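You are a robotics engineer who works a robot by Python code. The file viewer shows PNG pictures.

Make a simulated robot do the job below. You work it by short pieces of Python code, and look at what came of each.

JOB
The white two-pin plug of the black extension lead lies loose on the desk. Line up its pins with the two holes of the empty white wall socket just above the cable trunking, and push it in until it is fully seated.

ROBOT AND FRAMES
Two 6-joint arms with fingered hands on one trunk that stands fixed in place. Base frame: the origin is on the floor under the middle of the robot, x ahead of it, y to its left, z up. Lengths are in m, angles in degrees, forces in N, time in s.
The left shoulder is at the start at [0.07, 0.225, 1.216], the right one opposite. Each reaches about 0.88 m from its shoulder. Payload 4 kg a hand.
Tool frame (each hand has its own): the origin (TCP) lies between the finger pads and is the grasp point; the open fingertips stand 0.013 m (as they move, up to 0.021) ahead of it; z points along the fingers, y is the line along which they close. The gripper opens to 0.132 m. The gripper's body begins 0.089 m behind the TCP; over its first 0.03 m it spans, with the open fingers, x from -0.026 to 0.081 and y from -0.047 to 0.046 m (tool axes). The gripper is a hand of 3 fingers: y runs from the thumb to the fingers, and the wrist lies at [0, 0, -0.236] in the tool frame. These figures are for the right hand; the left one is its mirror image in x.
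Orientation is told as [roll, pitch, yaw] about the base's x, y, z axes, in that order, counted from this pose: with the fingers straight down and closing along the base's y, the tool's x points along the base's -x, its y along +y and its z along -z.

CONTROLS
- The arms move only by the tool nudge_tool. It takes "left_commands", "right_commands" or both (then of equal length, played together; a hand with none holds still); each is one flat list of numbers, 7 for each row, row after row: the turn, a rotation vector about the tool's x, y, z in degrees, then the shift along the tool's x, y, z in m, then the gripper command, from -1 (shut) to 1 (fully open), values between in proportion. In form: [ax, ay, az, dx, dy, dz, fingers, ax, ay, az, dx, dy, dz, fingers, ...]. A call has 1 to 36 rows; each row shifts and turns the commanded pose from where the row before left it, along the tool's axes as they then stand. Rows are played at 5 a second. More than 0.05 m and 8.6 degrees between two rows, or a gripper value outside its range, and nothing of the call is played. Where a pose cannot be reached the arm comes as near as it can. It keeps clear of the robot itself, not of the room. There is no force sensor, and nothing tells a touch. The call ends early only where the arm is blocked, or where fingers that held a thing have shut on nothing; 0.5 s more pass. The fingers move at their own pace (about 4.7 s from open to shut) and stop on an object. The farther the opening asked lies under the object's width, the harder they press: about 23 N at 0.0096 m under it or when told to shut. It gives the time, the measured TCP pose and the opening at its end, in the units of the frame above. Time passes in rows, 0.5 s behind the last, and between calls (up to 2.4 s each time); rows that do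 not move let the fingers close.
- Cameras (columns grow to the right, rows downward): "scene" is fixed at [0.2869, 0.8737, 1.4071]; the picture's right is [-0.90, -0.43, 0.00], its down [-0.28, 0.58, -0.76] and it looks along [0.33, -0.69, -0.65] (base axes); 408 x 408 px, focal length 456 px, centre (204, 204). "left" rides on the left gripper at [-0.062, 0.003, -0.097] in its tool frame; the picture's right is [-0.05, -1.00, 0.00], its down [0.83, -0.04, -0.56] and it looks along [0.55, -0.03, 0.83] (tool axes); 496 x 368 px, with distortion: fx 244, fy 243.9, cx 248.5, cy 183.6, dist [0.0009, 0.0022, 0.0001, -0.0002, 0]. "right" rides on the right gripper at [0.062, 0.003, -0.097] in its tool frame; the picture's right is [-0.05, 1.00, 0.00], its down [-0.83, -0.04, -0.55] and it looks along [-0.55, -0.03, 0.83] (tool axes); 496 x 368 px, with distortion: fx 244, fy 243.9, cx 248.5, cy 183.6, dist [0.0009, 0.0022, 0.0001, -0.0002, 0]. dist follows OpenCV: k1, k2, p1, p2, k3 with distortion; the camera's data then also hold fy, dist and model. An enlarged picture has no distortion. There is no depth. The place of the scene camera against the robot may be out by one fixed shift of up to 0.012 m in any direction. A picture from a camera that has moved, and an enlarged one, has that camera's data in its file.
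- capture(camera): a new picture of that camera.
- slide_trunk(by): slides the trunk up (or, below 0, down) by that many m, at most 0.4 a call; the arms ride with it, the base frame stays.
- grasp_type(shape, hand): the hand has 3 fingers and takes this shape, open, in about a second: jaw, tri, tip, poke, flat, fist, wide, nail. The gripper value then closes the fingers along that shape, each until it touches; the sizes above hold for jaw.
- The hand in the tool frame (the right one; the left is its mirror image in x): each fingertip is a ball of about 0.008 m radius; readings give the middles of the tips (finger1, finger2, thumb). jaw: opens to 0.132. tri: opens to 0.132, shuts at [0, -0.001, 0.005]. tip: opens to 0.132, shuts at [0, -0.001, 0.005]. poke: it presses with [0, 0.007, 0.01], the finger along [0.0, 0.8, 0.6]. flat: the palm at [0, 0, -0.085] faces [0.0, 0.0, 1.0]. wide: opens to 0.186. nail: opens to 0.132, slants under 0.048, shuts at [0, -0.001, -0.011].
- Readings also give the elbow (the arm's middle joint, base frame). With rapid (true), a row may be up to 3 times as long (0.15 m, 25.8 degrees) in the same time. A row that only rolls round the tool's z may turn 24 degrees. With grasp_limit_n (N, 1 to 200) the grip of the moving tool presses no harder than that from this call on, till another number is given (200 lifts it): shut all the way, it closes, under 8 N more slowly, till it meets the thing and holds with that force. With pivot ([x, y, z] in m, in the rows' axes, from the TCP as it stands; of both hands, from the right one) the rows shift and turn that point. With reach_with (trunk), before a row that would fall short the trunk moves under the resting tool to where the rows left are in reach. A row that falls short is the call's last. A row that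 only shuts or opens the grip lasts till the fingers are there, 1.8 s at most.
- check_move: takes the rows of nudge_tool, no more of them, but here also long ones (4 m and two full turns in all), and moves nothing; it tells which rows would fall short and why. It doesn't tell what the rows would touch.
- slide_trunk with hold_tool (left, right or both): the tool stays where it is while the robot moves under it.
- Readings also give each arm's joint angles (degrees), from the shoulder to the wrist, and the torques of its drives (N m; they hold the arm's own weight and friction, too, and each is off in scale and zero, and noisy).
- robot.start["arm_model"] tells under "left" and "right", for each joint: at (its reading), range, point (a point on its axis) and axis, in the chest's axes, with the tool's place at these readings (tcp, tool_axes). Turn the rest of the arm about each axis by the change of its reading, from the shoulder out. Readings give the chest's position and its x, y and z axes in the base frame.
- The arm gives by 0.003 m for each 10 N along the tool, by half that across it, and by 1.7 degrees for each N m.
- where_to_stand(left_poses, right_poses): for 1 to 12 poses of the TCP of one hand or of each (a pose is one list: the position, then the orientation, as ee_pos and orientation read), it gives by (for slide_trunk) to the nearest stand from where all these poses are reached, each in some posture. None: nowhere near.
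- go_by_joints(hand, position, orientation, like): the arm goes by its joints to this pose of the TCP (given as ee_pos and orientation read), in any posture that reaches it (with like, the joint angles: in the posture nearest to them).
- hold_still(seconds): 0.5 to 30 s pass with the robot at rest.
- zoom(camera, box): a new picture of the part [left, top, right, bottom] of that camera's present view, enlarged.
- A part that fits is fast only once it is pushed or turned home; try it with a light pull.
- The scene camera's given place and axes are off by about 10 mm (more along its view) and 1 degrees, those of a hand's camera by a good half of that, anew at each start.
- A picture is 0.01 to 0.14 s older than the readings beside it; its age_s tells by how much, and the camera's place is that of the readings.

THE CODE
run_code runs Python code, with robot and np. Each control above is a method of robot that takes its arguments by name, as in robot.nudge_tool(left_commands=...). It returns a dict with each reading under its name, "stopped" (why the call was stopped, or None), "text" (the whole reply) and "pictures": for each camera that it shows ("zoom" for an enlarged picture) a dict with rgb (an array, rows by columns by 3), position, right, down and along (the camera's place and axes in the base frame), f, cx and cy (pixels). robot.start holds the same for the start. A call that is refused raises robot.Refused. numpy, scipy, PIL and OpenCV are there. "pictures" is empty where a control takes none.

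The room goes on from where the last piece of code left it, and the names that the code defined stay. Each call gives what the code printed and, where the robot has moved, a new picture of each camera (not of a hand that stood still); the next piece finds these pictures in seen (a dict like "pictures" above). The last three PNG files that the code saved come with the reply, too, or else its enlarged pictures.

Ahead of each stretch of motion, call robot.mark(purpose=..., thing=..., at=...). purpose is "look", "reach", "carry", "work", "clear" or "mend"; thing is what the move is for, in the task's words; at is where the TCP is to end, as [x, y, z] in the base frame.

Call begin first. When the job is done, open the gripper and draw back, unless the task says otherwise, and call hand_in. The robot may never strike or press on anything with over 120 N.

Request:
begin()

```text
The code runs in /workdir/runs/start0.
clock: 0.0
left_ee_pos: [0.4283, 0.4955, 0.9255]
left_orientation: [0.1, 1.3, 0.0]
left_gripper_width: 0.1319
left_shape: jaw
left_fingertips: [[-0.0126, 0.0741, 0.0048], [0.0123, 0.0739, 0.0042], [0.0, -0.0752, 0.0042]]
left_joint angles: [171.9, 89.5, 0.0, 104.5, 88.5, 82.3, -75.3]
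left_joint torques: [39.25, -12.32, -0.02, 0.98, -0.23, 0.16, -0.56]
left_elbow: [0.1036, 0.5451, 1.2143]
right_ee_pos: [0.6596, -0.2246, 0.9388]
right_orientation: [-0.1, 0.1, 0.0]
right_gripper_width: 0.1316
right_shape: jaw
right_fingertips: [[0.012, 0.0745, 0.0049], [-0.0115, 0.0741, 0.0051], [0.0002, -0.0747, 0.0031]]
right_joint angles: [120.3, 0.0, 0.0, 66.8, 0.0, -52.5, -90.0]
right_joint torques: [20.68, -0.92, -0.27, -7.1, 0.29, 0.16, -0.03]
right_elbow: [0.3637, -0.2276, 1.3516]
trunk travel left (down, up): [-0.749, 0.091]
chest position: [0.0237, 0.0011, 1.2157]
chest axes: [[0.9998, 0.0, -0.0192], [0.0, 1.0, 0.0], [0.0192, 0.0, 0.9998]]
at 0 s; pictures: scene, right, left
```

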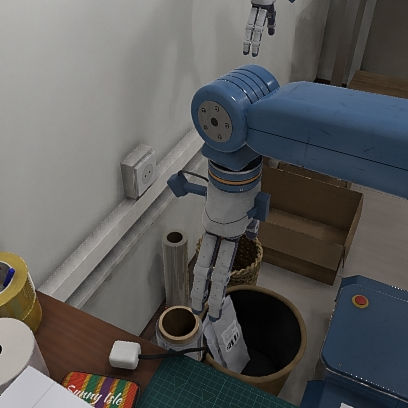

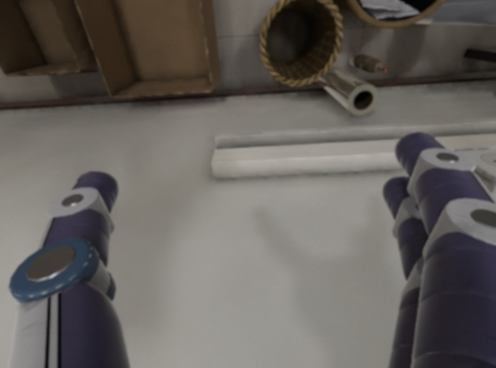

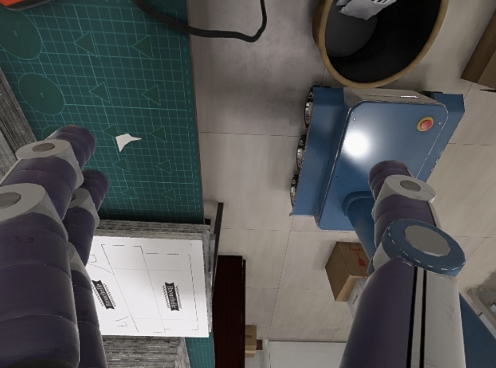

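```python
import numpy as np, json
from PIL import Image
s=robot.start
print(s.keys())
for k,v in s['pictures'].items():
    print(k,{a:b for a,b in v.items() if a!='rgb'})
print(json.dumps(s['arm_model'],default=str))
z1=robot.zoom(camera='scene',box=[100,130,180,210])
z2=robot.zoom(camera='scene',box=[95,315,175,395])
z3=robot.zoom(camera='scene',box=[0,200,208,408])
print({a:b for a,b in z1['pictures']['zoom'].items() if a!='rgb'}, z1['pictures']['zoom']['rgb'].shape)
```

```text
dict_keys(['stopped', 'text', 'clock', 'left_ee_pos', 'left_orientation', 'left_gripper_width', 'left_shape', 'left_fingertips', 'left_joint angles', 'left_joint torques', 'left_elbow', 'right_ee_pos', 'right_orientation', 'right_gripper_width', 'right_shape', 'right_fingertips', 'right_joint angles', 'right_joint torques', 'right_elbow', 'trunk travel left (down, up)', 'chest position', 'chest axes', 'pictures', 'arm_model'])
scene {'position': array([0.2869, 0.8737, 1.4071]), 'right': array([-0.9035, -0.4286,  0.    ]), 'down': array([-0.2775,  0.5848, -0.7622]), 'along': array([ 0.3267, -0.6886, -0.6473]), 'f': 455.8, 'cx': 204.0, 'cy': 204.0, 'age_s': 0.028}
right {'position': array([ 0.5974, -0.2228,  1.0367]), 'right': array([ 5.120e-02,  9.987e-01, -4.000e-04]), 'down': array([ 0.8318, -0.0424,  0.5534]), 'along': array([ 0.5526, -0.0287, -0.8329]), 'f': 244.0, 'cx': 248.5, 'cy': 183.6, 'fy': 243.9, 'dist': array([ 0.0009,  0.0022,  0.0001, -0.0002,  0.    ]), 'model': 'radial', 'age_s': 0.035}
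left {'position': array([0.4938, 0.5021, 1.0207]), 'right': array([ 0.0531, -0.9986, -0.0028]), 'down': array([-0.8183, -0.0451,  0.5731]), 'along': array([-0.5724, -0.0281, -0.8195]), 'f': 244.0, 'cx': 248.5, 'cy': 183.6, 'fy': 243.9, 'dist': array([ 0.0009,  0.0022,  0.0001, -0.0002,  0.    ]), 'model': 'radial', 'age_s': 0.045}
{"left": {"at": [171.95, 89.47, 0.0, 104.53, 88.48, 82.3, -75.33], "range": [[-66.0, 170.0], [-23.0, 147.0], [0.0, 0.0], [2.0, 144.0], [-164.0, 164.0], [-115.0, 115.0], [-172.0, 172.0]], "point": [[0.0467, 0.155, 0.0013], [0.0467, 0.225, 0.0013], [0.0468, 0.3217, 0.0022], [0.0768, 0.5475, 0.0007], [0.1819, 0.5511, -0.0121], [0.3893, 0.4969, -0.0379], [0.3901, 0.497, -0.0929]], "axis": [[0.0, -1.0, 0.0], [-0.9926, 0.0, 0.1211], [0.0, 0.0, 0.0], [-0.1211, 0.0093, -0.9926], [-0.9606, 0.2509, 0.1196], [0.2533, 0.9674, 0.0048], [-0.0152, -0.001, 0.9999]], "slides": [false, false, false, false, false, false, false], "tcp": [0.3929, 0.4971, -0.2742], "tool_axes": [[-0.9999, 0.0001, -0.0152], [0.0, 1.0, 0.001], [0.0152, 0.001, -0.9999]]}, "right": {"at": [120.27, 0.0, 0.0, 66.77, 0.0, -52.53, -90.0], "range": [[-66.0, 170.0], [-23.0, 147.0], [0.0, 0.0], [2.0, 144.0], [-164.0, 164.0], [-115.0, 115.0], [-172.0, 172.0]], "point": [[0.0467, -0.155, 0.0013], [0.0467, -0.225, 0.0013], [0.1293, -0.225, 0.0517], [0.3377, -0.225, 0.1436], [0.4379, -0.225, 0.1092], [0.6138, -0.225, -0.0158], [0.6158, -0.225, -0.0708]], "axis": [[0.0, -1.0, 0.0], [0.5205, 0.0, -0.8538], [0.0, 0.0, 0.0], [0.0, 1.0, 0.0], [0.8151, 0.0, -0.5793], [0.0001, -1.0, 0.0], [0.0362, 0.0, -0.9993]], "slides": [false, false, false, false, false, false, false], "tcp": [0.6224, -0.225, -0.252], "tool_axes": [[-0.9993, 0.0, -0.0362], [0.0, 1.0, 0.0], [0.0362, 0.0, -0.9993]]}}
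{'position': array([0.2869, 0.8737, 1.4071]), 'right': array([-0.9035, -0.4286,  0.    ]), 'down': array([-0.2775,  0.5848, -0.7622]), 'along': array([ 0.3267, -0.6886, -0.6473]), 'f': 2324.8, 'cx': 530.4, 'cy': 377.4, 'age_s': 0.028} (408, 408, 3)
at 0 s; pictures: 002_zoom.png, 003_zoom.png, 004_zoom.png
```

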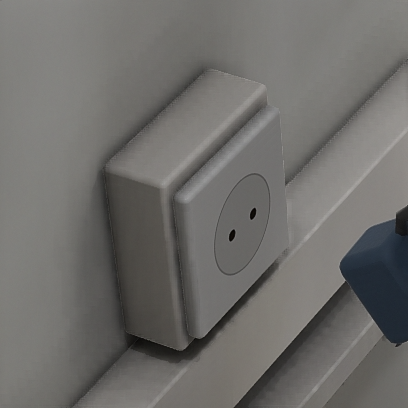

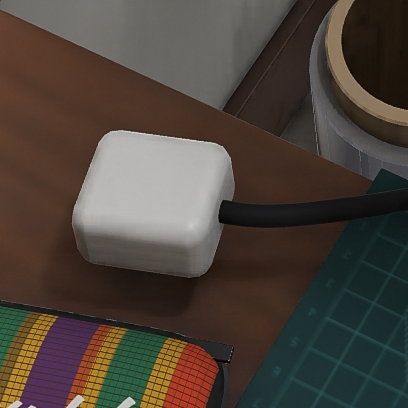

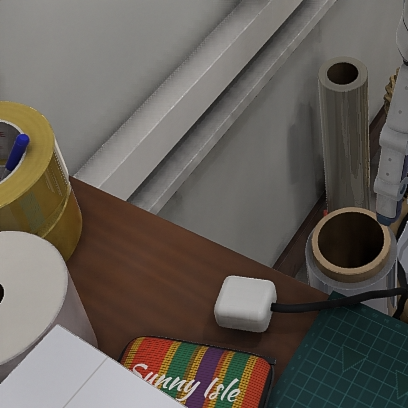

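```python
import cv2
def save(name,rgb,scale=1):
    im=Image.fromarray(np.asarray(rgb).astype(np.uint8))
    if scale!=1: im=im.resize((int(im.width*scale),int(im.height*scale)),Image.LANCZOS)
    im.save(name)
def Z(cam,box):
    return robot.zoom(camera=cam,box=box)['pictures']['zoom']
def ray(p,u,v):
    fy=p.get('fy',p['f'])
    d=p['along']+p['right']*(u-p['cx'])/p['f']+p['down']*(v-p['cy'])/fy
    return np.array(p['position']),d/np.linalg.norm(d)
def hit(p,u,v,ax,val):
    o,d=ray(p,u,v); return o+d*(val-o[ax])/d[ax]
def proj(p,X):
    r=np.asarray(X)-p['position']; z=r@p['along']
    return np.stack([p['cx']+p['f']*(r@p['right'])/z,p['cy']+p.get('fy',p['f'])*(r@p['down'])/z],-1)
def tri(rs):
    A=np.zeros((3,3));b=np.zeros(3)
    for o,d in rs:
        M=np.eye(3)-np.outer(d,d);A+=M;b+=M@o
    X=np.linalg.solve(A,b)
    return X,[np.linalg.norm(np.cross(X-o,d)) for o,d in rs]
P0=robot.start['pictures']
zs_sock=z1['pictures']['zoom']; zs_plug=z2['pictures']['zoom']
a=Z('scene',[100,330,150,380]); 
g=(255*(a['rgb']/255.)**0.6)
save('a.png',g,2)
b=Z('left',[60,0,300,178]); save('b.png',b['rgb'],2)
c=Z('right',[376,110,496,199]); save('c.png',c['rgb'],2)
```

```text
at 0 s; pictures: a.png, b.png, c.png
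```

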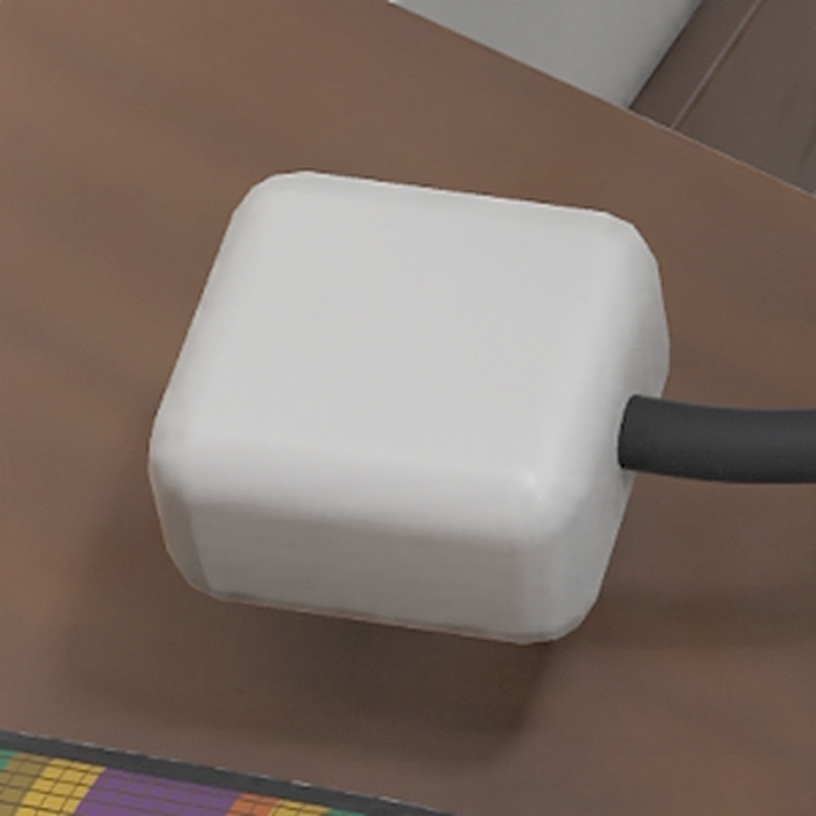

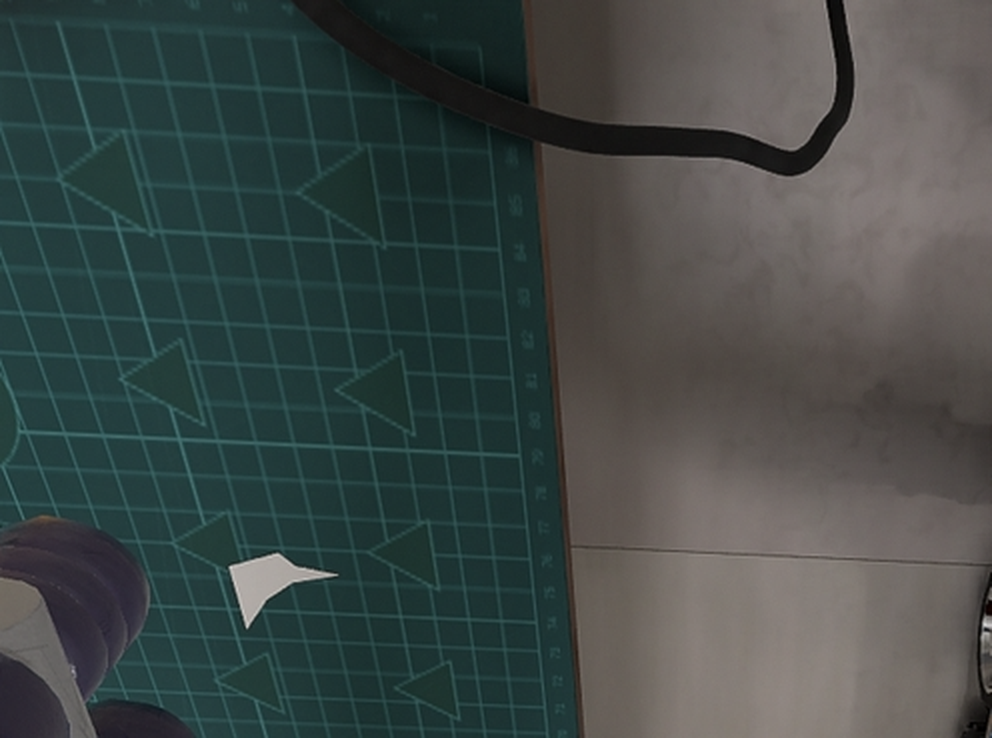

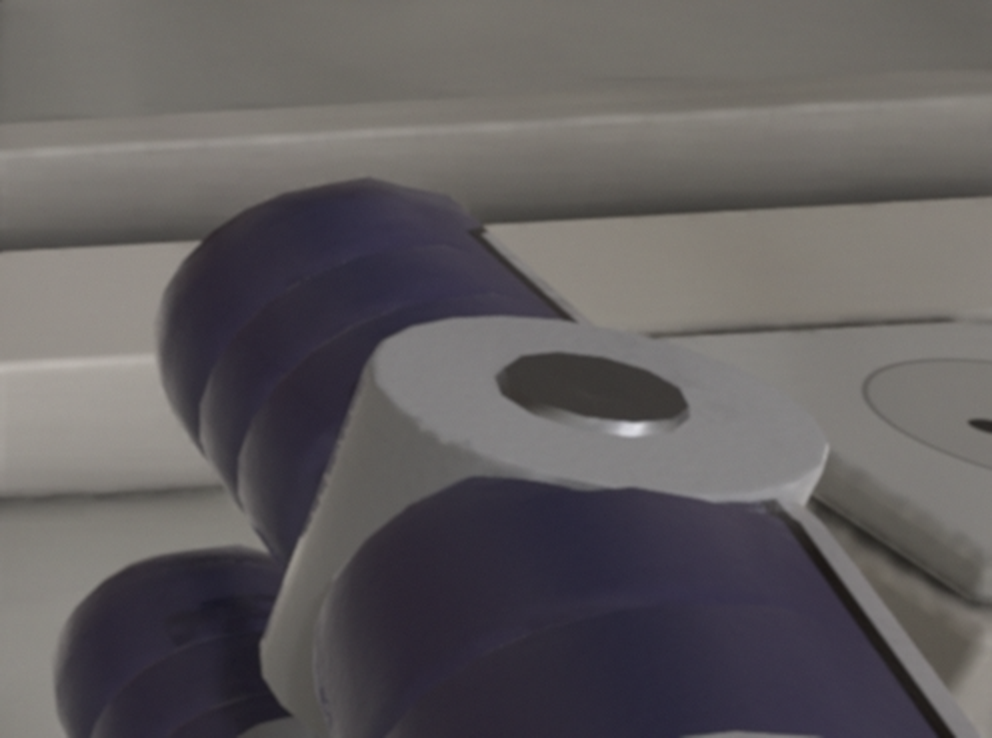

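```python
zr=c; zl=b; zp=a
X,e=tri([ray(zs_sock,253,213.5),ray(zr,992/2,427/2)]);print('hole',X,e)
for uv in [(253,213.5),(232,235.5),(243,224)]:
    print(hit(zs_sock,*uv,0,X[0]))
print('plate',[hit(zs_sock,*uv,0,X[0]).round(4) for uv in [(186,205),(279,110),(289,247),(200,339)]])
# desk edge
for z in [0.70,0.72,0.74,0.76,0.78,0.8,0.82,0.84]:
    print(z,hit(zl,530/2,0,2,z).round(3),hit(zl,587/2,735/2,2,z).round(3),hit(zs_plug,0,10,2,z).round(3),hit(zs_plug,370,178,2,z).round(3))
for z in [0.76,0.78,0.8,0.82,0.84,0.86]:
    print(z,[hit(zp,u/2,v/2,2,z).round(4) for u,v in [(265,175),(640,220),(545,520),(160,470)]])
a=Z('scene',[120,290,238,408]);save('a.png',a['rgb'],2)
a=Z('scene',[130,150,388,408]);save('b.png',a['rgb'],2)
save('c.png',P0['left']['rgb'],2)
```

```text
hole [0.78620037 0.11552099 0.73933765] [np.float64(0.009190005909453281), np.float64(0.009190005909453325)]
[0.78620037 0.1274103  0.75441216]
[0.78620037 0.14661624 0.7544371 ]
[0.78620037 0.13661601 0.75441152]
plate [array([0.7862, 0.18  , 0.794 ]), array([0.7862, 0.0974, 0.7948]), array([0.7862, 0.0987, 0.7149]), array([0.7862, 0.1814, 0.7177])]
0.7 [0.502 0.567 0.7  ] [0.277 0.565 0.7  ] [0.688 0.501 0.7  ] [0.533 0.503 0.7  ]
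0.72 [0.501 0.563 0.72 ] [0.291 0.561 0.72 ] [0.676 0.511 0.72 ] [0.526 0.514 0.72 ]
0.74 [0.501 0.559 0.74 ] [0.304 0.557 0.74 ] [0.665 0.522 0.74 ] [0.519 0.524 0.74 ]
0.76 [0.5   0.555 0.76 ] [0.318 0.553 0.76 ] [0.654 0.532 0.76 ] [0.512 0.535 0.76 ]
0.78 [0.5   0.551 0.78 ] [0.331 0.549 0.78 ] [0.642 0.543 0.78 ] [0.505 0.545 0.78 ]
0.8 [0.499 0.547 0.8  ] [0.345 0.545 0.8  ] [0.631 0.553 0.8  ] [0.498 0.555 0.8  ]
0.82 [0.499 0.543 0.82 ] [0.358 0.541 0.82 ] [0.62  0.564 0.82 ] [0.491 0.566 0.82 ]
0.84 [0.498 0.538 0.84 ] [0.372 0.537 0.84 ] [0.608 0.574 0.84 ] [0.484 0.576 0.84 ]
0.76 [array([0.5953, 0.5555, 0.76  ]), array([0.5589, 0.5439, 0.76  ]), array([0.55  , 0.5757, 0.76  ]), array([0.5862, 0.587 , 0.76  ])]
0.78 [array([0.5857, 0.5654, 0.78  ]), array([0.5505, 0.5541, 0.78  ]), array([0.5419, 0.5849, 0.78  ]), array([0.577 , 0.5959, 0.78  ])]
0.8 [array([0.5762, 0.5752, 0.8   ]), array([0.5421, 0.5643, 0.8   ]), array([0.5338, 0.5941, 0.8   ]), array([0.5677, 0.6047, 0.8   ])]
0.82 [array([0.5667, 0.585 , 0.82  ]), array([0.5337, 0.5745, 0.82  ]), array([0.5256, 0.6033, 0.82  ]), array([0.5585, 0.6136, 0.82  ])]
0.84 [array([0.5571, 0.5949, 0.84  ]), array([0.5253, 0.5847, 0.84  ]), array([0.5175, 0.6125, 0.84  ]), array([0.5492, 0.6225, 0.84  ])]
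0.86 [array([0.5476, 0.6047, 0.86  ]), array([0.5169, 0.5949, 0.86  ]), array([0.5094, 0.6217, 0.86  ]), array([0.54  , 0.6313, 0.86  ])]
at 0 s; pictures: a.png, b.png, c.png
```

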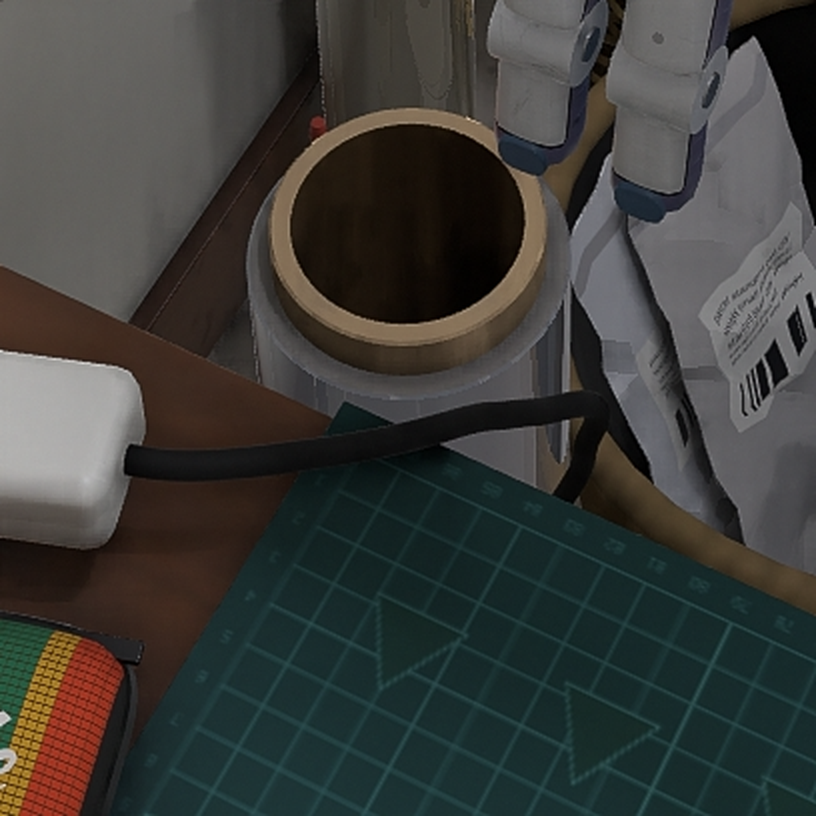

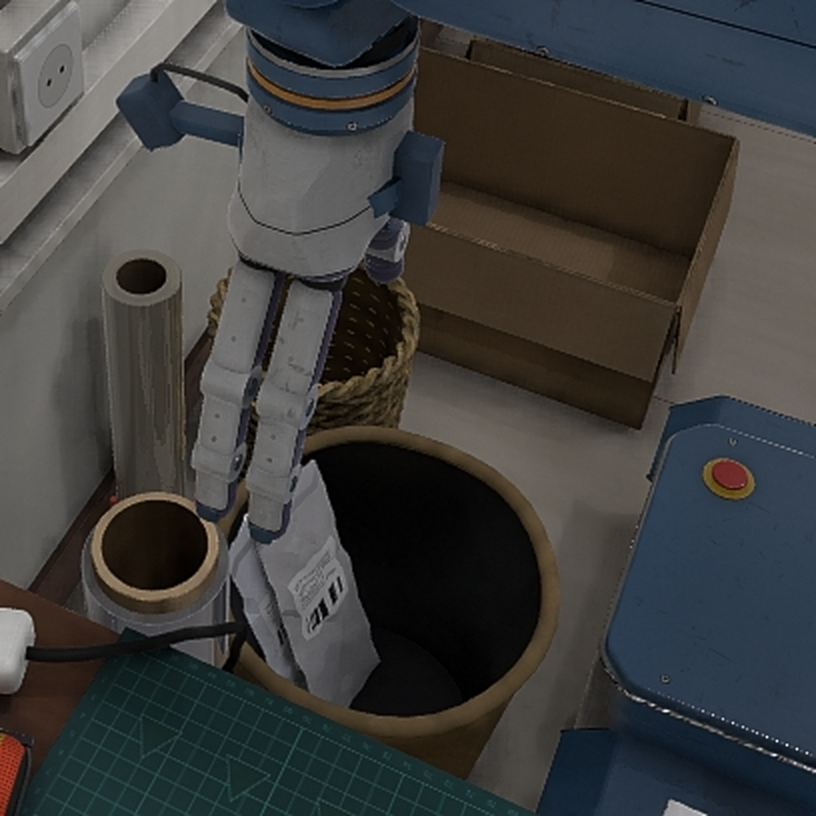

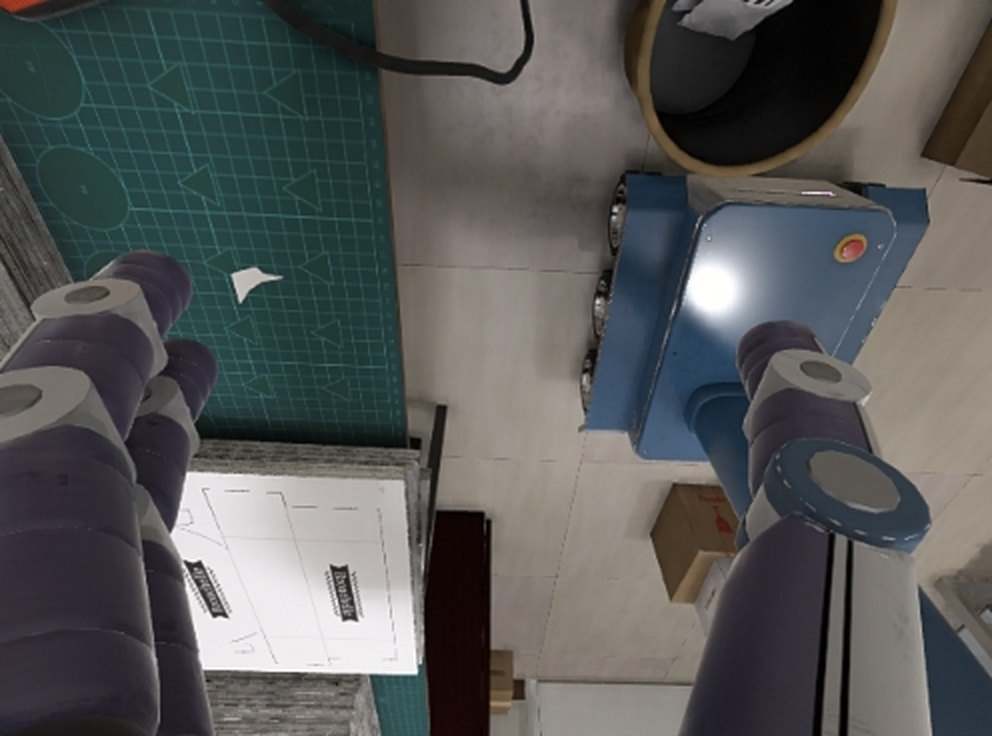

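```python
from scipy.spatial.transform import Rotation as Ro, Slerp
from scipy.optimize import least_squares
R0=np.diag([-1.,1,-1])
def Rof(o): return Ro.from_euler('xyz',o,degrees=True).as_matrix()@R0
def oof(R): return Ro.from_matrix(R@R0.T).as_euler('xyz',degrees=True)
M=s['arm_model']['left']
cp=np.array(s['chest position']); cA=np.array(s['chest axes']).T
def fk(q,dz=0,pts=False):
    T=np.eye(4); P=[]
    for i in range(7):
        a=np.array(M['axis'][i]);p=np.array(M['point'][i])
        P.append(cp+[0,0,dz]+cA@(T[:3,:3]@p+T[:3,3]))
        if i==2: continue
        R=Ro.from_rotvec(a/np.linalg.norm(a)*np.radians(q[i]-M['at'][i])).as_matrix()
        A=np.eye(4);A[:3,:3]=R;A[:3,3]=p-R@p;T=T@A
    p=cp+[0,0,dz]+cA@(T[:3,:3]@np.array(M['tcp'])+T[:3,3]);R=cA@T[:3,:3]@np.array(M['tool_axes']).T
    return (p,R,P) if pts else (p,R)
def ik(p,R,q0,dz=0):
    def f(x):
        q=np.insert(x,2,0);pp,RR=fk(q,dz)
        return np.r_[(pp-p)*1000,Ro.from_matrix(RR@R.T).as_rotvec(degrees=True)*3]
    r=least_squares(f,np.delete(np.array(q0,float),2))
    return np.insert(r.x,2,0),np.linalg.norm(r.fun)
q0=s['left_joint angles']
print(fk(q0)[0],oof(fk(q0)[1]))
for p,o in [([0.546,0.597,0.90],[0,0,17]),([0.546,0.597,0.82],[0,0,17])]:
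    print(p,[np.round(x,1) for x in ik(np.array(p),Rof(o),q0)])
print(robot.where_to_stand(left_poses=[[0.546,0.597,0.90,0,0,17],[0.546,0.597,0.82,0,0,17],[0.70,0.137,0.754,0,-90,0],[0.78,0.137,0.754,0,-90,0]])['text'])
for dz in [0,-0.05,-0.1,-0.15,-0.2,-0.3]:
    for x in [0.70,0.775]:
        print(dz,x,[np.round(v,1) for v in ik(np.array([x,0.137,0.754]),Rof([0,-90,0]),[80,-5,0,60,170,60,-80],dz)])
# mat features, scene vs left
zm=Z('scene',[120,290,238,408])
for a_,b_ in [((381,595),(369,146)),((466,636),(385,246)),((382,688),(297,193)),((566,684),(402,351)),((659,727),(415,435)),((574,782),(335,391))]:
    X,e=tri([ray(zm,a_[0]/2,a_[1]/2),ray(zl,b_[0]/2,b_[1]/2)]);print(X.round(4),np.round(e,4))
Rl=Rof(s['left_orientation']);pl=np.array(s['left_ee_pos'])
for t in s['left_fingertips']: print(proj(zm,pl+Rl@np.array(t))*2)
```

```text
[0.41099721 0.49818138 0.93357061] [0.01279352 0.28399513 0.06318594]
[0.546, 0.597, 0.9] [array([ 111.3,   41.9,    0. ,   48.4,  163.5,   58.9, -104.2]), np.float64(0.0)]
[0.546, 0.597, 0.82] [array([  95.5,   39. ,    0. ,   38.5,  175.8,   55.8, -109.5]), np.float64(0.0)]
by: -0.1
0 0.7 [array([ 63.3,  -9. ,   0. ,  45.6, 188.4, -72.8, -96.6]), np.float64(0.0)]
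0 0.775 [array([ 51.6,  -7.6,   0. ,  10.7, 187.7, -46.2, -99.8]), np.float64(15.4)]
-0.05 0.7 [array([ 75.4, -10.4,   0. ,  63.2, 190.3, -78.2, -94.8]), np.float64(0.0)]
-0.05 0.775 [array([ 65.5,  -8.5,   0. ,  33.5, 189. , -58.7, -98.3]), np.float64(0.0)]
-0.1 0.7 [array([ 85.5, -12. ,   0. ,  75.8, 192.1, -80.6, -93. ]), np.float64(0.0)]
-0.1 0.775 [array([ 79.1,  -9.6,   0. ,  53.5, 190.4, -64.9, -96.3]), np.float64(0.0)]
-0.15 0.7 [array([ 94.9, -13.7,   0. ,  85.7, 193.8, -81. , -91. ]), np.float64(0.0)]
-0.15 0.775 [array([ 89.4, -10.7,   0. ,  65.9, 191.6, -66.9, -94.7]), np.float64(0.0)]
-0.2 0.7 [array([103.9, -15.6,   0. ,  93.9, 195.4, -79.8, -88.9]), np.float64(0.0)]
-0.2 0.775 [array([ 98.6, -11.9,   0. ,  75.1, 192.8, -66.9, -93.3]), np.float64(0.0)]
-0.3 0.7 [array([121.5, -19.6,   0. , 105.6, 197.3, -73.3, -84.6]), np.float64(0.0)]
-0.3 0.775 [array([115.2, -14.1,   0. ,  87.6, 194.4, -62.5, -90.7]), np.float64(0.0)]
[0.4732 0.5823 0.7876] [0.0014 0.0014]
[0.4543 0.5823 0.7856] [0.0024 0.0024]
[0.464  0.5992 0.7854] [0.0014 0.0014]
[0.432  0.5824 0.7834] [0.0032 0.0032]
[0.4119 0.5824 0.7817] [0.0042 0.0042]
[0.422  0.5997 0.782 ] [0.0033 0.0033]
[533.03810611 229.78306787]
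[657.9989753  275.38478276]
[ 893.05352167 -285.53132134]
at 0 s; pictures: scene, 011_zoom.png
```

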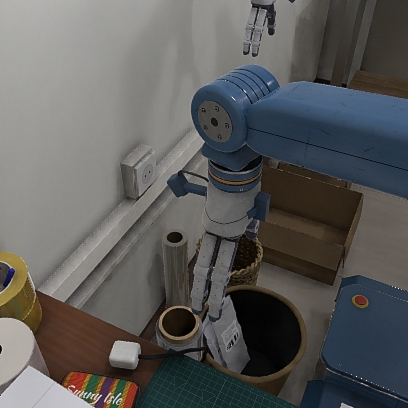

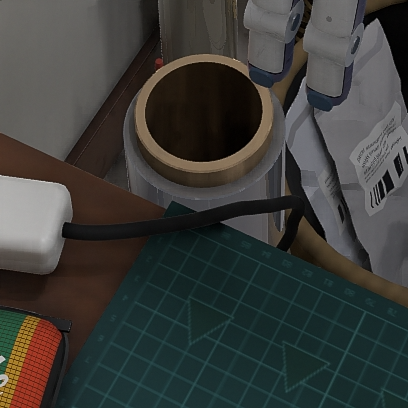

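```python
import copy
M=copy.deepcopy(s['arm_model']['left'])
d=cA.T@(pl-fk(q0)[0]); print(d, np.linalg.norm(d))
dw=cA.T@((pl-0.236*Rl[:,2])-(fk(q0)[0]-0.236*fk(q0)[1][:,2])); print(dw)
for i in (5,6): M['point'][i]=list(np.array(M['point'][i])+dw)
M['tcp']=list(np.array(M['tcp'])+d); M['tool_axes']=(cA.T@Rl).T
def rows_for(p0,Ra,poses,grips):
    out=[];p=np.array(p0,float);R=Ra
    for (pn,Rn),g in zip(poses,grips):
        out+=list(Ro.from_matrix(R.T@Rn).as_rotvec(degrees=True))+list(R.T@(np.array(pn)-p))+[g]
        p=np.array(pn,float);R=Rn
    return [float(x) for x in out]
def line(p0,Ra,p1,Rb,n,ease=True):
    t=np.arange(1,n+1)/n
    if ease: t=0.5*t+0.5*(0.5-0.5*np.cos(np.pi*t))
    sl=Slerp([0,1],Ro.from_matrix([Ra,Rb]))
    return [(np.array(p0)*(1-u)+np.array(p1)*u,sl(min(u,1)).as_matrix()) for u in t]
for z in [0.97,0.95,0.93,0.91,0.89,0.87,0.85,0.80]:
    print(z,ik(np.array([0.548,0.60,z]),Rof([0,0,17]),[111,42,0,48,160,59,-104])[0].round(1))
for z in [0.95,0.90,0.86,0.80]:
    L=line(pl,Rl,[0.548,0.60,z],Rof([0,0,17]),10)
    print(z,robot.check_move(left_commands=rows_for(pl,Rl,L,[0]*10))['text'])
```

```text
[ 0.01745428 -0.00268138 -0.00773678] 0.019279509763068275
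[ 0.02163893 -0.00304186 -0.00771471]
0.97 [128.5  45.    0.   58.3 150.9  63.2 -97.4]
0.95 [125.9  44.9   0.   58.  152.3  61.1 -98.1]
0.93 [123.1  44.6   0.   57.4 154.1  59.1 -98.9]
0.91 [ 120.    44.2    0.    56.5  156.1   57.3 -100. ]
0.89 [ 116.7   43.6    0.    55.4  158.5   55.6 -101.2]
0.87 [ 113.2   43.     0.    53.9  161.2   54.1 -102.5]
0.85 [ 109.5   42.2    0.    52.   164.2   52.8 -104. ]
0.8 [  99.3   39.9    0.    45.5  172.9   50.9 -108.1]
0.95 every row is in reach
left fingertips at the last pose, as now bent (base frame): [[0.517, 0.679, 0.949], [0.494, 0.672, 0.949], [0.549, 0.533, 0.951]]
0.9 every row is in reach
left fingertips at the last pose, as now bent (base frame): [[0.517, 0.679, 0.899], [0.494, 0.672, 0.899], [0.549, 0.533, 0.901]]
0.86 every row is in reach
left fingertips at the last pose, as now bent (base frame): [[0.518, 0.679, 0.859], [0.495, 0.672, 0.859], [0.55, 0.533, 0.861]]
0.8 left hand would fall short: row 9, 10 (row 9: joint 4 at its end (1 is at the shoulder); short by 0.018 m and 1.0 degrees; another posture of the arm reaches the last pose; with reach_with the robot looks for a place from which the rows are in reach)
left fingertips at the last pose, as now bent (base frame): [[0.518, 0.679, 0.799], [0.495, 0.672, 0.799], [0.55, 0.533, 0.801]]
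at 0 s; pictures: scene
```

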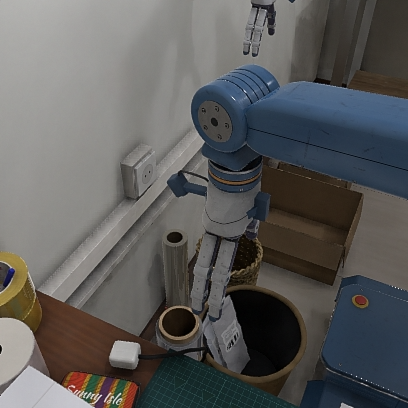

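```python
LOG=[]
def state(r):
    global pl,Rl,ql,last
    pl=np.array(r['left_ee_pos']);Rl=Rof(r['left_orientation']);ql=r['left_joint angles'];last=r
    print({k:r[k] for k in ['stopped','clock','left_ee_pos','left_orientation','left_gripper_width','left_fingertips','left_joint angles','left_joint torques','chest position'] if k in r})
    LOG.append(r)
robot.mark(purpose='reach',thing='white two-pin plug',at=[0.548,0.60,0.94])
L=line(pl,Rl,[0.548,0.60,0.94],Rof([0,0,17]),11)
r=robot.nudge_tool(left_commands=rows_for(pl,Rl,L,[0]*11));state(r)
print(r['text'])
```

```text
{'stopped': None, 'clock': 2.7, 'left_ee_pos': [0.5295, 0.6054, 0.9423], 'left_orientation': [-0.3, 0.0, 16.8], 'left_gripper_width': 0.0654, 'left_fingertips': [[-0.0127, 0.0414, 0.0051], [0.0116, 0.0412, 0.0051], [0.0003, -0.042, 0.0042]], 'left_joint angles': [129.3, 50.0, 0.0, 62.0, 147.0, 59.5, -98.0], 'left_joint torques': [13.15, -7.2, 0.52, -4.16, -0.09, 0.25, -0.38], 'chest position': [0.0236, 0.001, 1.2157]}
clock: 2.7
left_ee_pos: [0.5295, 0.6054, 0.9423]
left_orientation: [-0.3, 0.0, 16.8]
left_gripper_width: 0.0654
left_shape: jaw
left_fingertips: [[-0.0127, 0.0414, 0.0051], [0.0116, 0.0412, 0.0051], [0.0003, -0.042, 0.0042]]
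left_joint angles: [129.3, 50.0, 0.0, 62.0, 147.0, 59.5, -98.0]
left_joint torques: [13.15, -7.2, 0.52, -4.16, -0.09, 0.25, -0.38]
left_elbow: [0.2489, 0.4717, 1.3243]
right_ee_pos: [0.6591, -0.2245, 0.9389]
right_orientation: [-0.1, 0.2, 0.0]
right_gripper_width: 0.1316
right_shape: jaw
right_fingertips: [[0.012, 0.0745, 0.0049], [-0.0115, 0.0741, 0.0051], [0.0002, -0.0747, 0.0031]]
right_joint angles: [120.3, 0.0, 0.0, 66.8, 0.0, -52.6, -90.0]
right_joint torques: [21.51, -0.75, -0.13, -7.37, 0.21, 0.11, 0.0]
right_elbow: [0.3637, -0.2276, 1.3516]
left joints allow a turn about the tool's z of: [70.0, -270.0]
trunk travel left (down, up): [-0.749, 0.091]
chest position: [0.0236, 0.001, 1.2157]
chest axes: [[0.9998, 0.0001, -0.0191], [-0.0001, 1.0, 0.0], [0.0191, 0.0, 0.9998]]
at 3 s; pictures: scene, left
```

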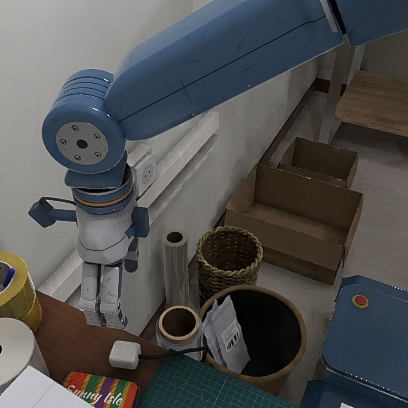

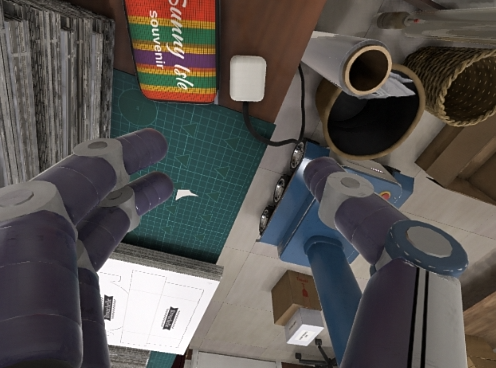

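```python
P1=dict(seen)
print({a:b for a,b in P1['left'].items() if a!='rgb'})
print('mod',fk(ql)[0],oof(fk(ql)[1]),fk(ql,pts=True)[2][3])
Mm=M; M=s['arm_model']['left']
print('orig',fk(ql)[0],oof(fk(ql)[1]))
M=Mm
l1=Z('left',[205,45,295,112]);save('a.png',l1['rgb'],2)
s1=Z('scene',[60,240,200,380]);save('b.png',s1['rgb'],2)
save('c.png',P1['left']['rgb'],2)
```

```text
{'position': array([0.5882, 0.628 , 1.0406]), 'right': array([ 0.3383, -0.9411,  0.0066]), 'down': array([-0.7847, -0.2782,  0.554 ]), 'along': array([-0.5195, -0.1926, -0.8325]), 'f': 244.0, 'cx': 248.5, 'cy': 183.6, 'fy': 243.9, 'dist': array([ 0.0009,  0.0022,  0.0001, -0.0002,  0.    ]), 'model': 'radial', 'age_s': 0.024}
mod [0.52131799 0.61483977 0.93787482] [-0.56925988 -0.03139837 16.83698215] [0.24985749 0.47311771 1.32424243]
orig [0.51090725 0.60645852 0.95343014] [-0.61202812 -1.1021155  16.84619007]
at 3 s; pictures: a.png, b.png, c.png
```

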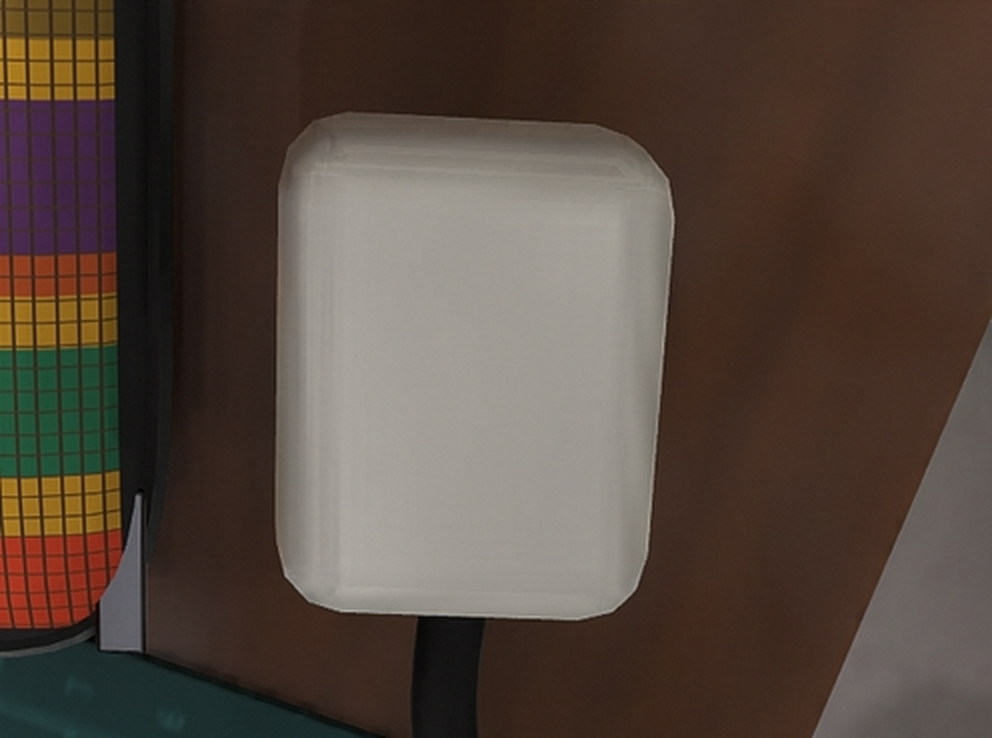

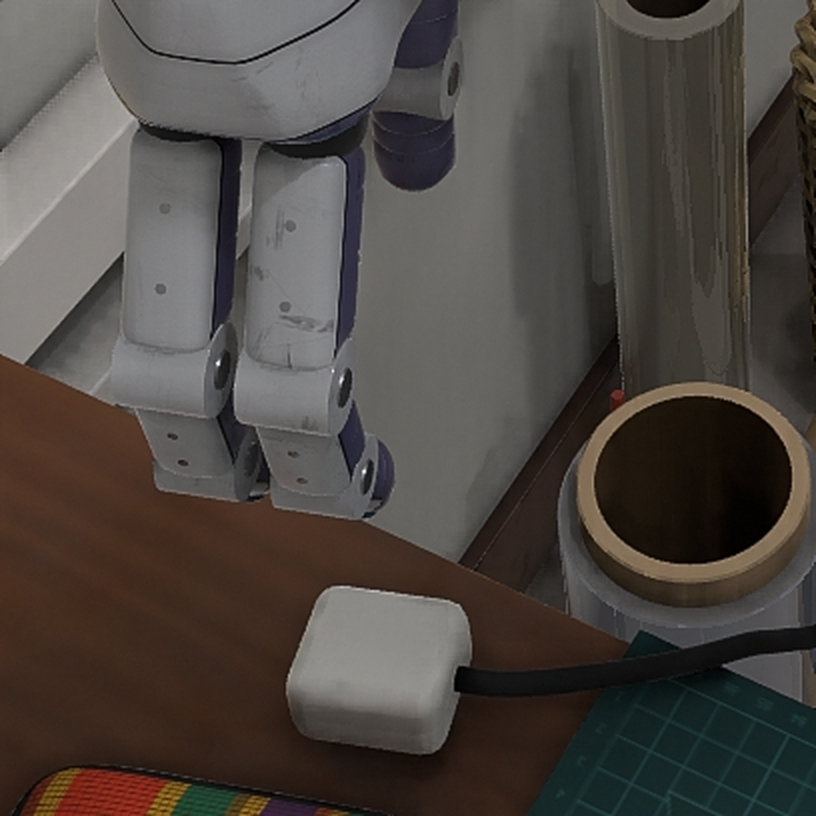

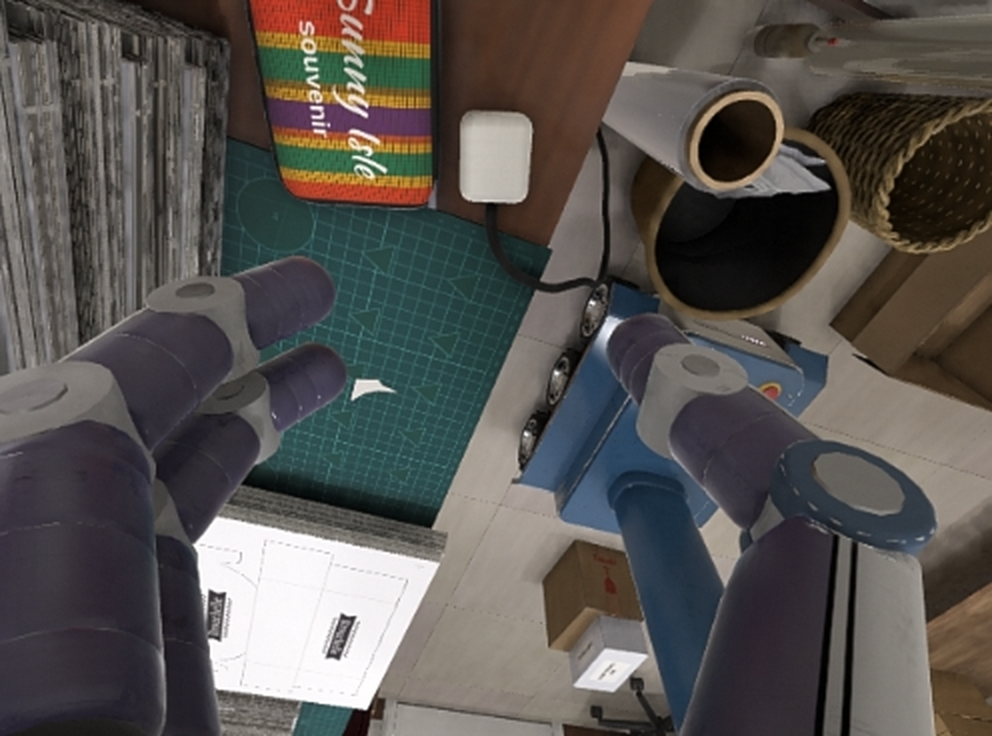

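```python
for rows in ([0,0,0,0,0,0,0],[0,0,-30,0.1,0,0,0],[0,0,-8,0.05,0,0,0],[0,0,0,0.05,0,0,0]):
    print(rows,robot.check_move(left_commands=rows)['text'])
print([ (pl+Rl@np.array(t)).round(4) for t in last['left_fingertips']])
lm=Z('left',[140,90,290,201]);save('a.png',255*(lm['rgb']/255.)**0.7,2)
```

```text
[0, 0, 0, 0, 0, 0, 0] every row is in reach
left fingertips at the last pose, as now bent (base frame): [[0.527, 0.648, 0.939], [0.504, 0.641, 0.939], [0.54, 0.565, 0.941]]
[0, 0, -30, 0.1, 0, 0, 0] every row is in reach
left fingertips at the last pose, as now bent (base frame): [[0.41, 0.612, 0.939], [0.393, 0.595, 0.939], [0.462, 0.547, 0.94]]
[0, 0, -8, 0.05, 0, 0, 0] every row is in reach
left fingertips at the last pose, as now bent (base frame): [[0.473, 0.632, 0.939], [0.451, 0.622, 0.939], [0.497, 0.552, 0.94]]
[0, 0, 0, 0.05, 0, 0, 0] every row is in reach
left fingertips at the last pose, as now bent (base frame): [[0.479, 0.633, 0.939], [0.456, 0.626, 0.939], [0.492, 0.55, 0.94]]
[array([0.5297, 0.6487, 0.937 ]), array([0.5065, 0.6415, 0.937 ]), array([0.5414, 0.5651, 0.9383])]
at 3 s; pictures: scene, a.png
```

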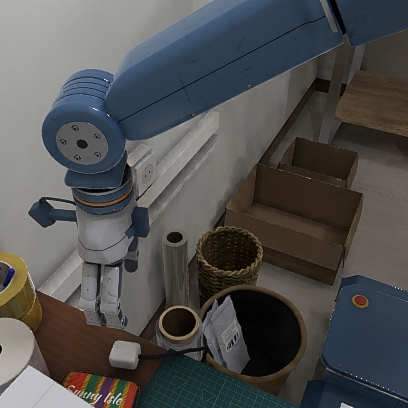

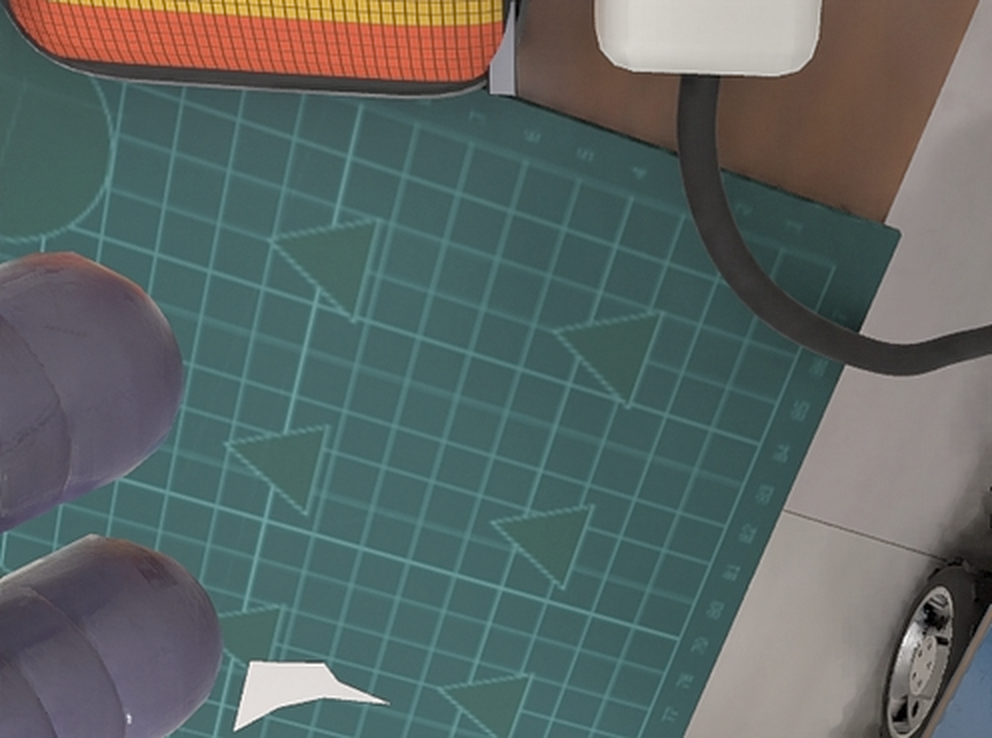

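```python
F=[]
A0=[(369,146),(385,246),(297,193),(402,351),(415,435),(335,391),(122,130),(154,236),(58,178),(181,339),(204,426),(121,379),(338,575),(229,566),(247,628)]
A1=[(661,311),(628,407),(554,331),(593,505),(563,589),(492,522),(379,219),(354,321),(273,241),(329,425),(307,515),(226,443),(389,703),(250,661),(234,730)]
AS=[(381,595),(466,636),(382,688),(566,684),(659,727),(574,782)]
for a_,b_ in zip(A0,A1):
    X,e=tri([ray(zl,a_[0]/2,a_[1]/2),ray(lm,b_[0]/2,b_[1]/2)]);F.append(X);print(X.round(4),np.round(e[0],4))
for X,a_ in zip(F,AS): print(proj(zm,X)*2-a_)
def mask_white(p,th,seed):
    im=p['rgb'].astype(float); im=cv2.GaussianBlur(im,(0,0),0.8)
    m=((im[...,2]>th)&(im[...,2]/(im[...,0]+1)>0.68)).astype(np.uint8)
    m=cv2.morphologyEx(m,cv2.MORPH_OPEN,np.ones((3,3)))
    n,lab=cv2.connectedComponents(m); m=(lab==lab[seed[1],seed[0]]).astype(np.uint8)
    c=max(cv2.findContours(m,cv2.RETR_EXTERNAL,cv2.CHAIN_APPROX_NONE)[0],key=len)
    return cv2.convexHull(c)[:,0,:].astype(float)
h1=mask_white(l1,35,(240,180)); hs=mask_white(zp,42,(200,180))
def drawh(p,h,name,sc=2,extra=None):
    im=cv2.resize(np.ascontiguousarray(p['rgb']),None,fx=sc,fy=sc,interpolation=cv2.INTER_CUBIC)
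    cv2.polylines(im,[np.round((h+.5)*sc).astype(np.int32)],True,(0,255,0),1)
    if extra is not None: cv2.polylines(im,[np.round((extra)*sc).astype(np.int32)],True,(255,0,0),1)
    save(name,im)
drawh(l1,h1,'a.png');drawh(zp,hs,'b.png')
```

```text
[0.4715 0.5952 0.7523] 0.0002
[0.4509 0.5949 0.7533] 0.0004
[0.4612 0.6133 0.7533] 0.0002
[0.427  0.5948 0.7526] 0.0002
[0.4058 0.5947 0.753 ] 0.0004
[0.4165 0.6133 0.7533] 0.0001
[0.4717 0.6497 0.7538] 0.0002
[0.4501 0.6496 0.7527] 0.0002
[0.4615 0.667  0.7546] 0.0002
[0.4272 0.6494 0.7533] 0.0002
[0.4057 0.6493 0.7537] 0.0001
[0.4163 0.6678 0.753 ] 0.0002
[0.3648 0.6224 0.7538] 0.0002
[0.3655 0.6534 0.7532] 0.0003
[0.3456 0.6532 0.7532] 0.0003
[-21.24287836 139.45739918]
[-20.31043088 135.0911135 ]
[-20.38620343 139.84310987]
[-18.73410854 135.95783743]
[-19.76689731 134.83884141]
[-19.88243221 138.89248202]
at 3 s; pictures: a.png, b.png
```

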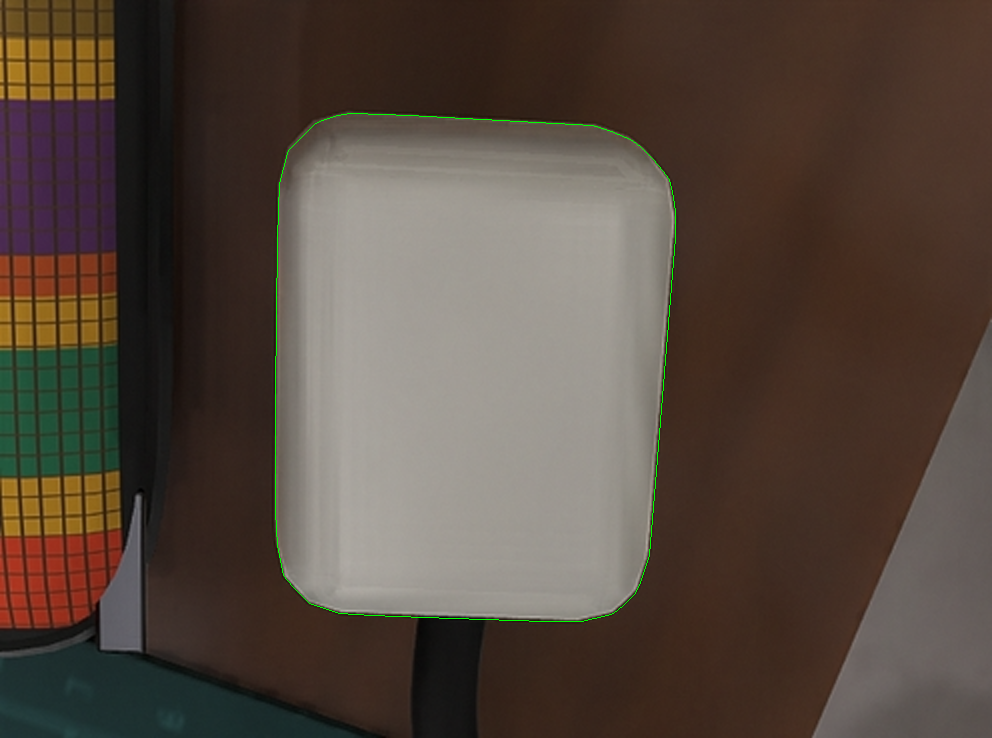

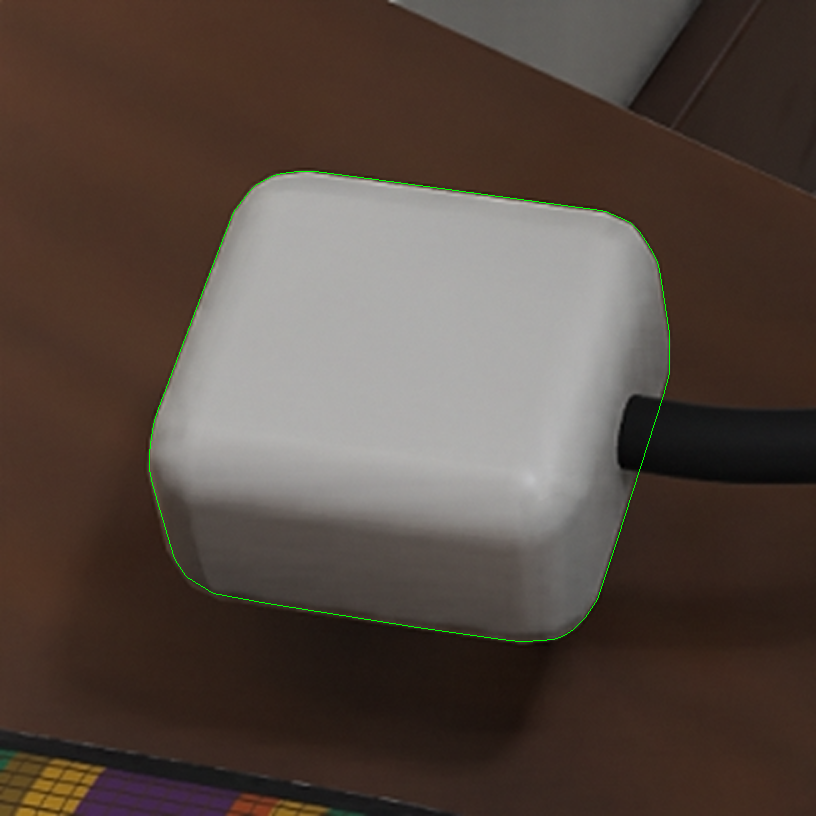

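```python
def pert(p,x):
    # x: rot (deg) and shift (m) in camera axes
    C=np.stack([p['right'],p['down'],p['along']],1)
    C2=C@Ro.from_rotvec(np.radians(x[:3])).as_matrix()
    q=dict(p);q['right'],q['down'],q['along']=C2.T;q['position']=p['position']+C@x[3:]
    return q
def f(x):
    p=pert(zm,x)
    return np.r_[np.concatenate([(proj(p,X)*2-a_)/4 for X,a_ in zip(F,AS)]),x[:3]/1,x[3:]/0.012]
xs=least_squares(f,np.zeros(6),x_scale=[1,1,1,.01,.01,.01]).x;print(xs)
sg=np.array([[i,j,k] for i in(-1,1) for j in(-1,1) for k in(-1,1)])
def planes(p,h,n=72):
    out=[]
    for t in np.linspace(0,2*np.pi,n,endpoint=False):
        d=np.array([np.cos(t),np.sin(t)]);m=((h+.5-[p['cx'],p['cy']])@d).max()+0.0
        N=p['right']*d[0]+p['down']*d[1]-p['along']*m/p['f'];N/=np.linalg.norm(N)
        out.append(np.r_[N,N@p['position']])
    return np.array(out)
def boxres(c,R,dim,rad,PL):
    V=c+(sg*(np.array(dim)/2-rad))@R.T
    return (V@PL[:,:3].T).max(0)+rad-PL[:,3]
PL=np.r_[planes(l1,h1),planes(pert(zp,xs),hs)]
def f(x): return boxres(x[:3],Rof(x[3:6]),x[6:9],x[9],PL)*1000
rb=least_squares(f,[0.55,0.61,0.785,0,0,17,0.042,0.036,0.028,0.005],x_scale=[.001]*3+[1]*3+[.001]*4)
print(rb.x.round(4),rb.fun.std())
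# pouch edge
print([hit(l1,u/2,v/2,2,z).round(4) for u,v,z in [(170,100,0.755),(117,100,0.77),(145,650,0.76)]])
print(tri([ray(l1,144/2,651/2),ray(pert(zm,xs),142/2,642/2)]))
```

```text
[-1.18041474 -0.38548959 -0.60477052 -0.00257417  0.01329526  0.00172528]
[5.44200e-01 6.11800e-01 7.84300e-01 3.55450e+00 3.48200e+00 1.64424e+01
 3.91000e-02 3.29000e-02 2.52000e-02 5.50000e-03] 0.2031072899319891
[array([0.5523, 0.644 , 0.755 ]), array([0.5526, 0.6477, 0.77  ]), array([0.5037, 0.6322, 0.76  ])]
(array([0.50644412, 0.63252946, 0.76878638]), [np.float64(0.0004733305712027462), np.float64(0.00047333057120263673)])
at 3 s; pictures: none, as the robot has not moved
```

```python
robot.mark(purpose='reach',thing='white two-pin plug',at=[0.544,0.612,0.79])
r=robot.slide_trunk(by=-0.1);state(r)
p2=robot.capture(camera='left')['pictures']['left']
uv=proj(p2,rb.x[:3]);print(uv)
l2=Z('left',[int(uv[0]-70),int(uv[1]-52),int(uv[0]+70),int(uv[1]+52)])
h2=mask_white(l2,35,(248,184));drawh(l2,h2,'a.png')
```

```text
{'stopped': None, 'clock': 4.5, 'left_ee_pos': [0.527, 0.605, 0.8444], 'left_orientation': [-0.2, 0.0, 17.0], 'left_gripper_width': 0.0654, 'left_fingertips': [[-0.0127, 0.0414, 0.0051], [0.0116, 0.0412, 0.0051], [0.0003, -0.042, 0.0042]], 'left_joint angles': [129.0, 49.6, 0.0, 61.7, 147.4, 59.7, -97.9], 'left_joint torques': [13.06, -8.83, 0.58, -4.37, -0.07, 0.07, -0.43], 'chest position': [0.0198, -0.0003, 1.1153]}
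[248.28953108 108.62441477]
at 4 s; pictures: scene, right, left, a.png
```

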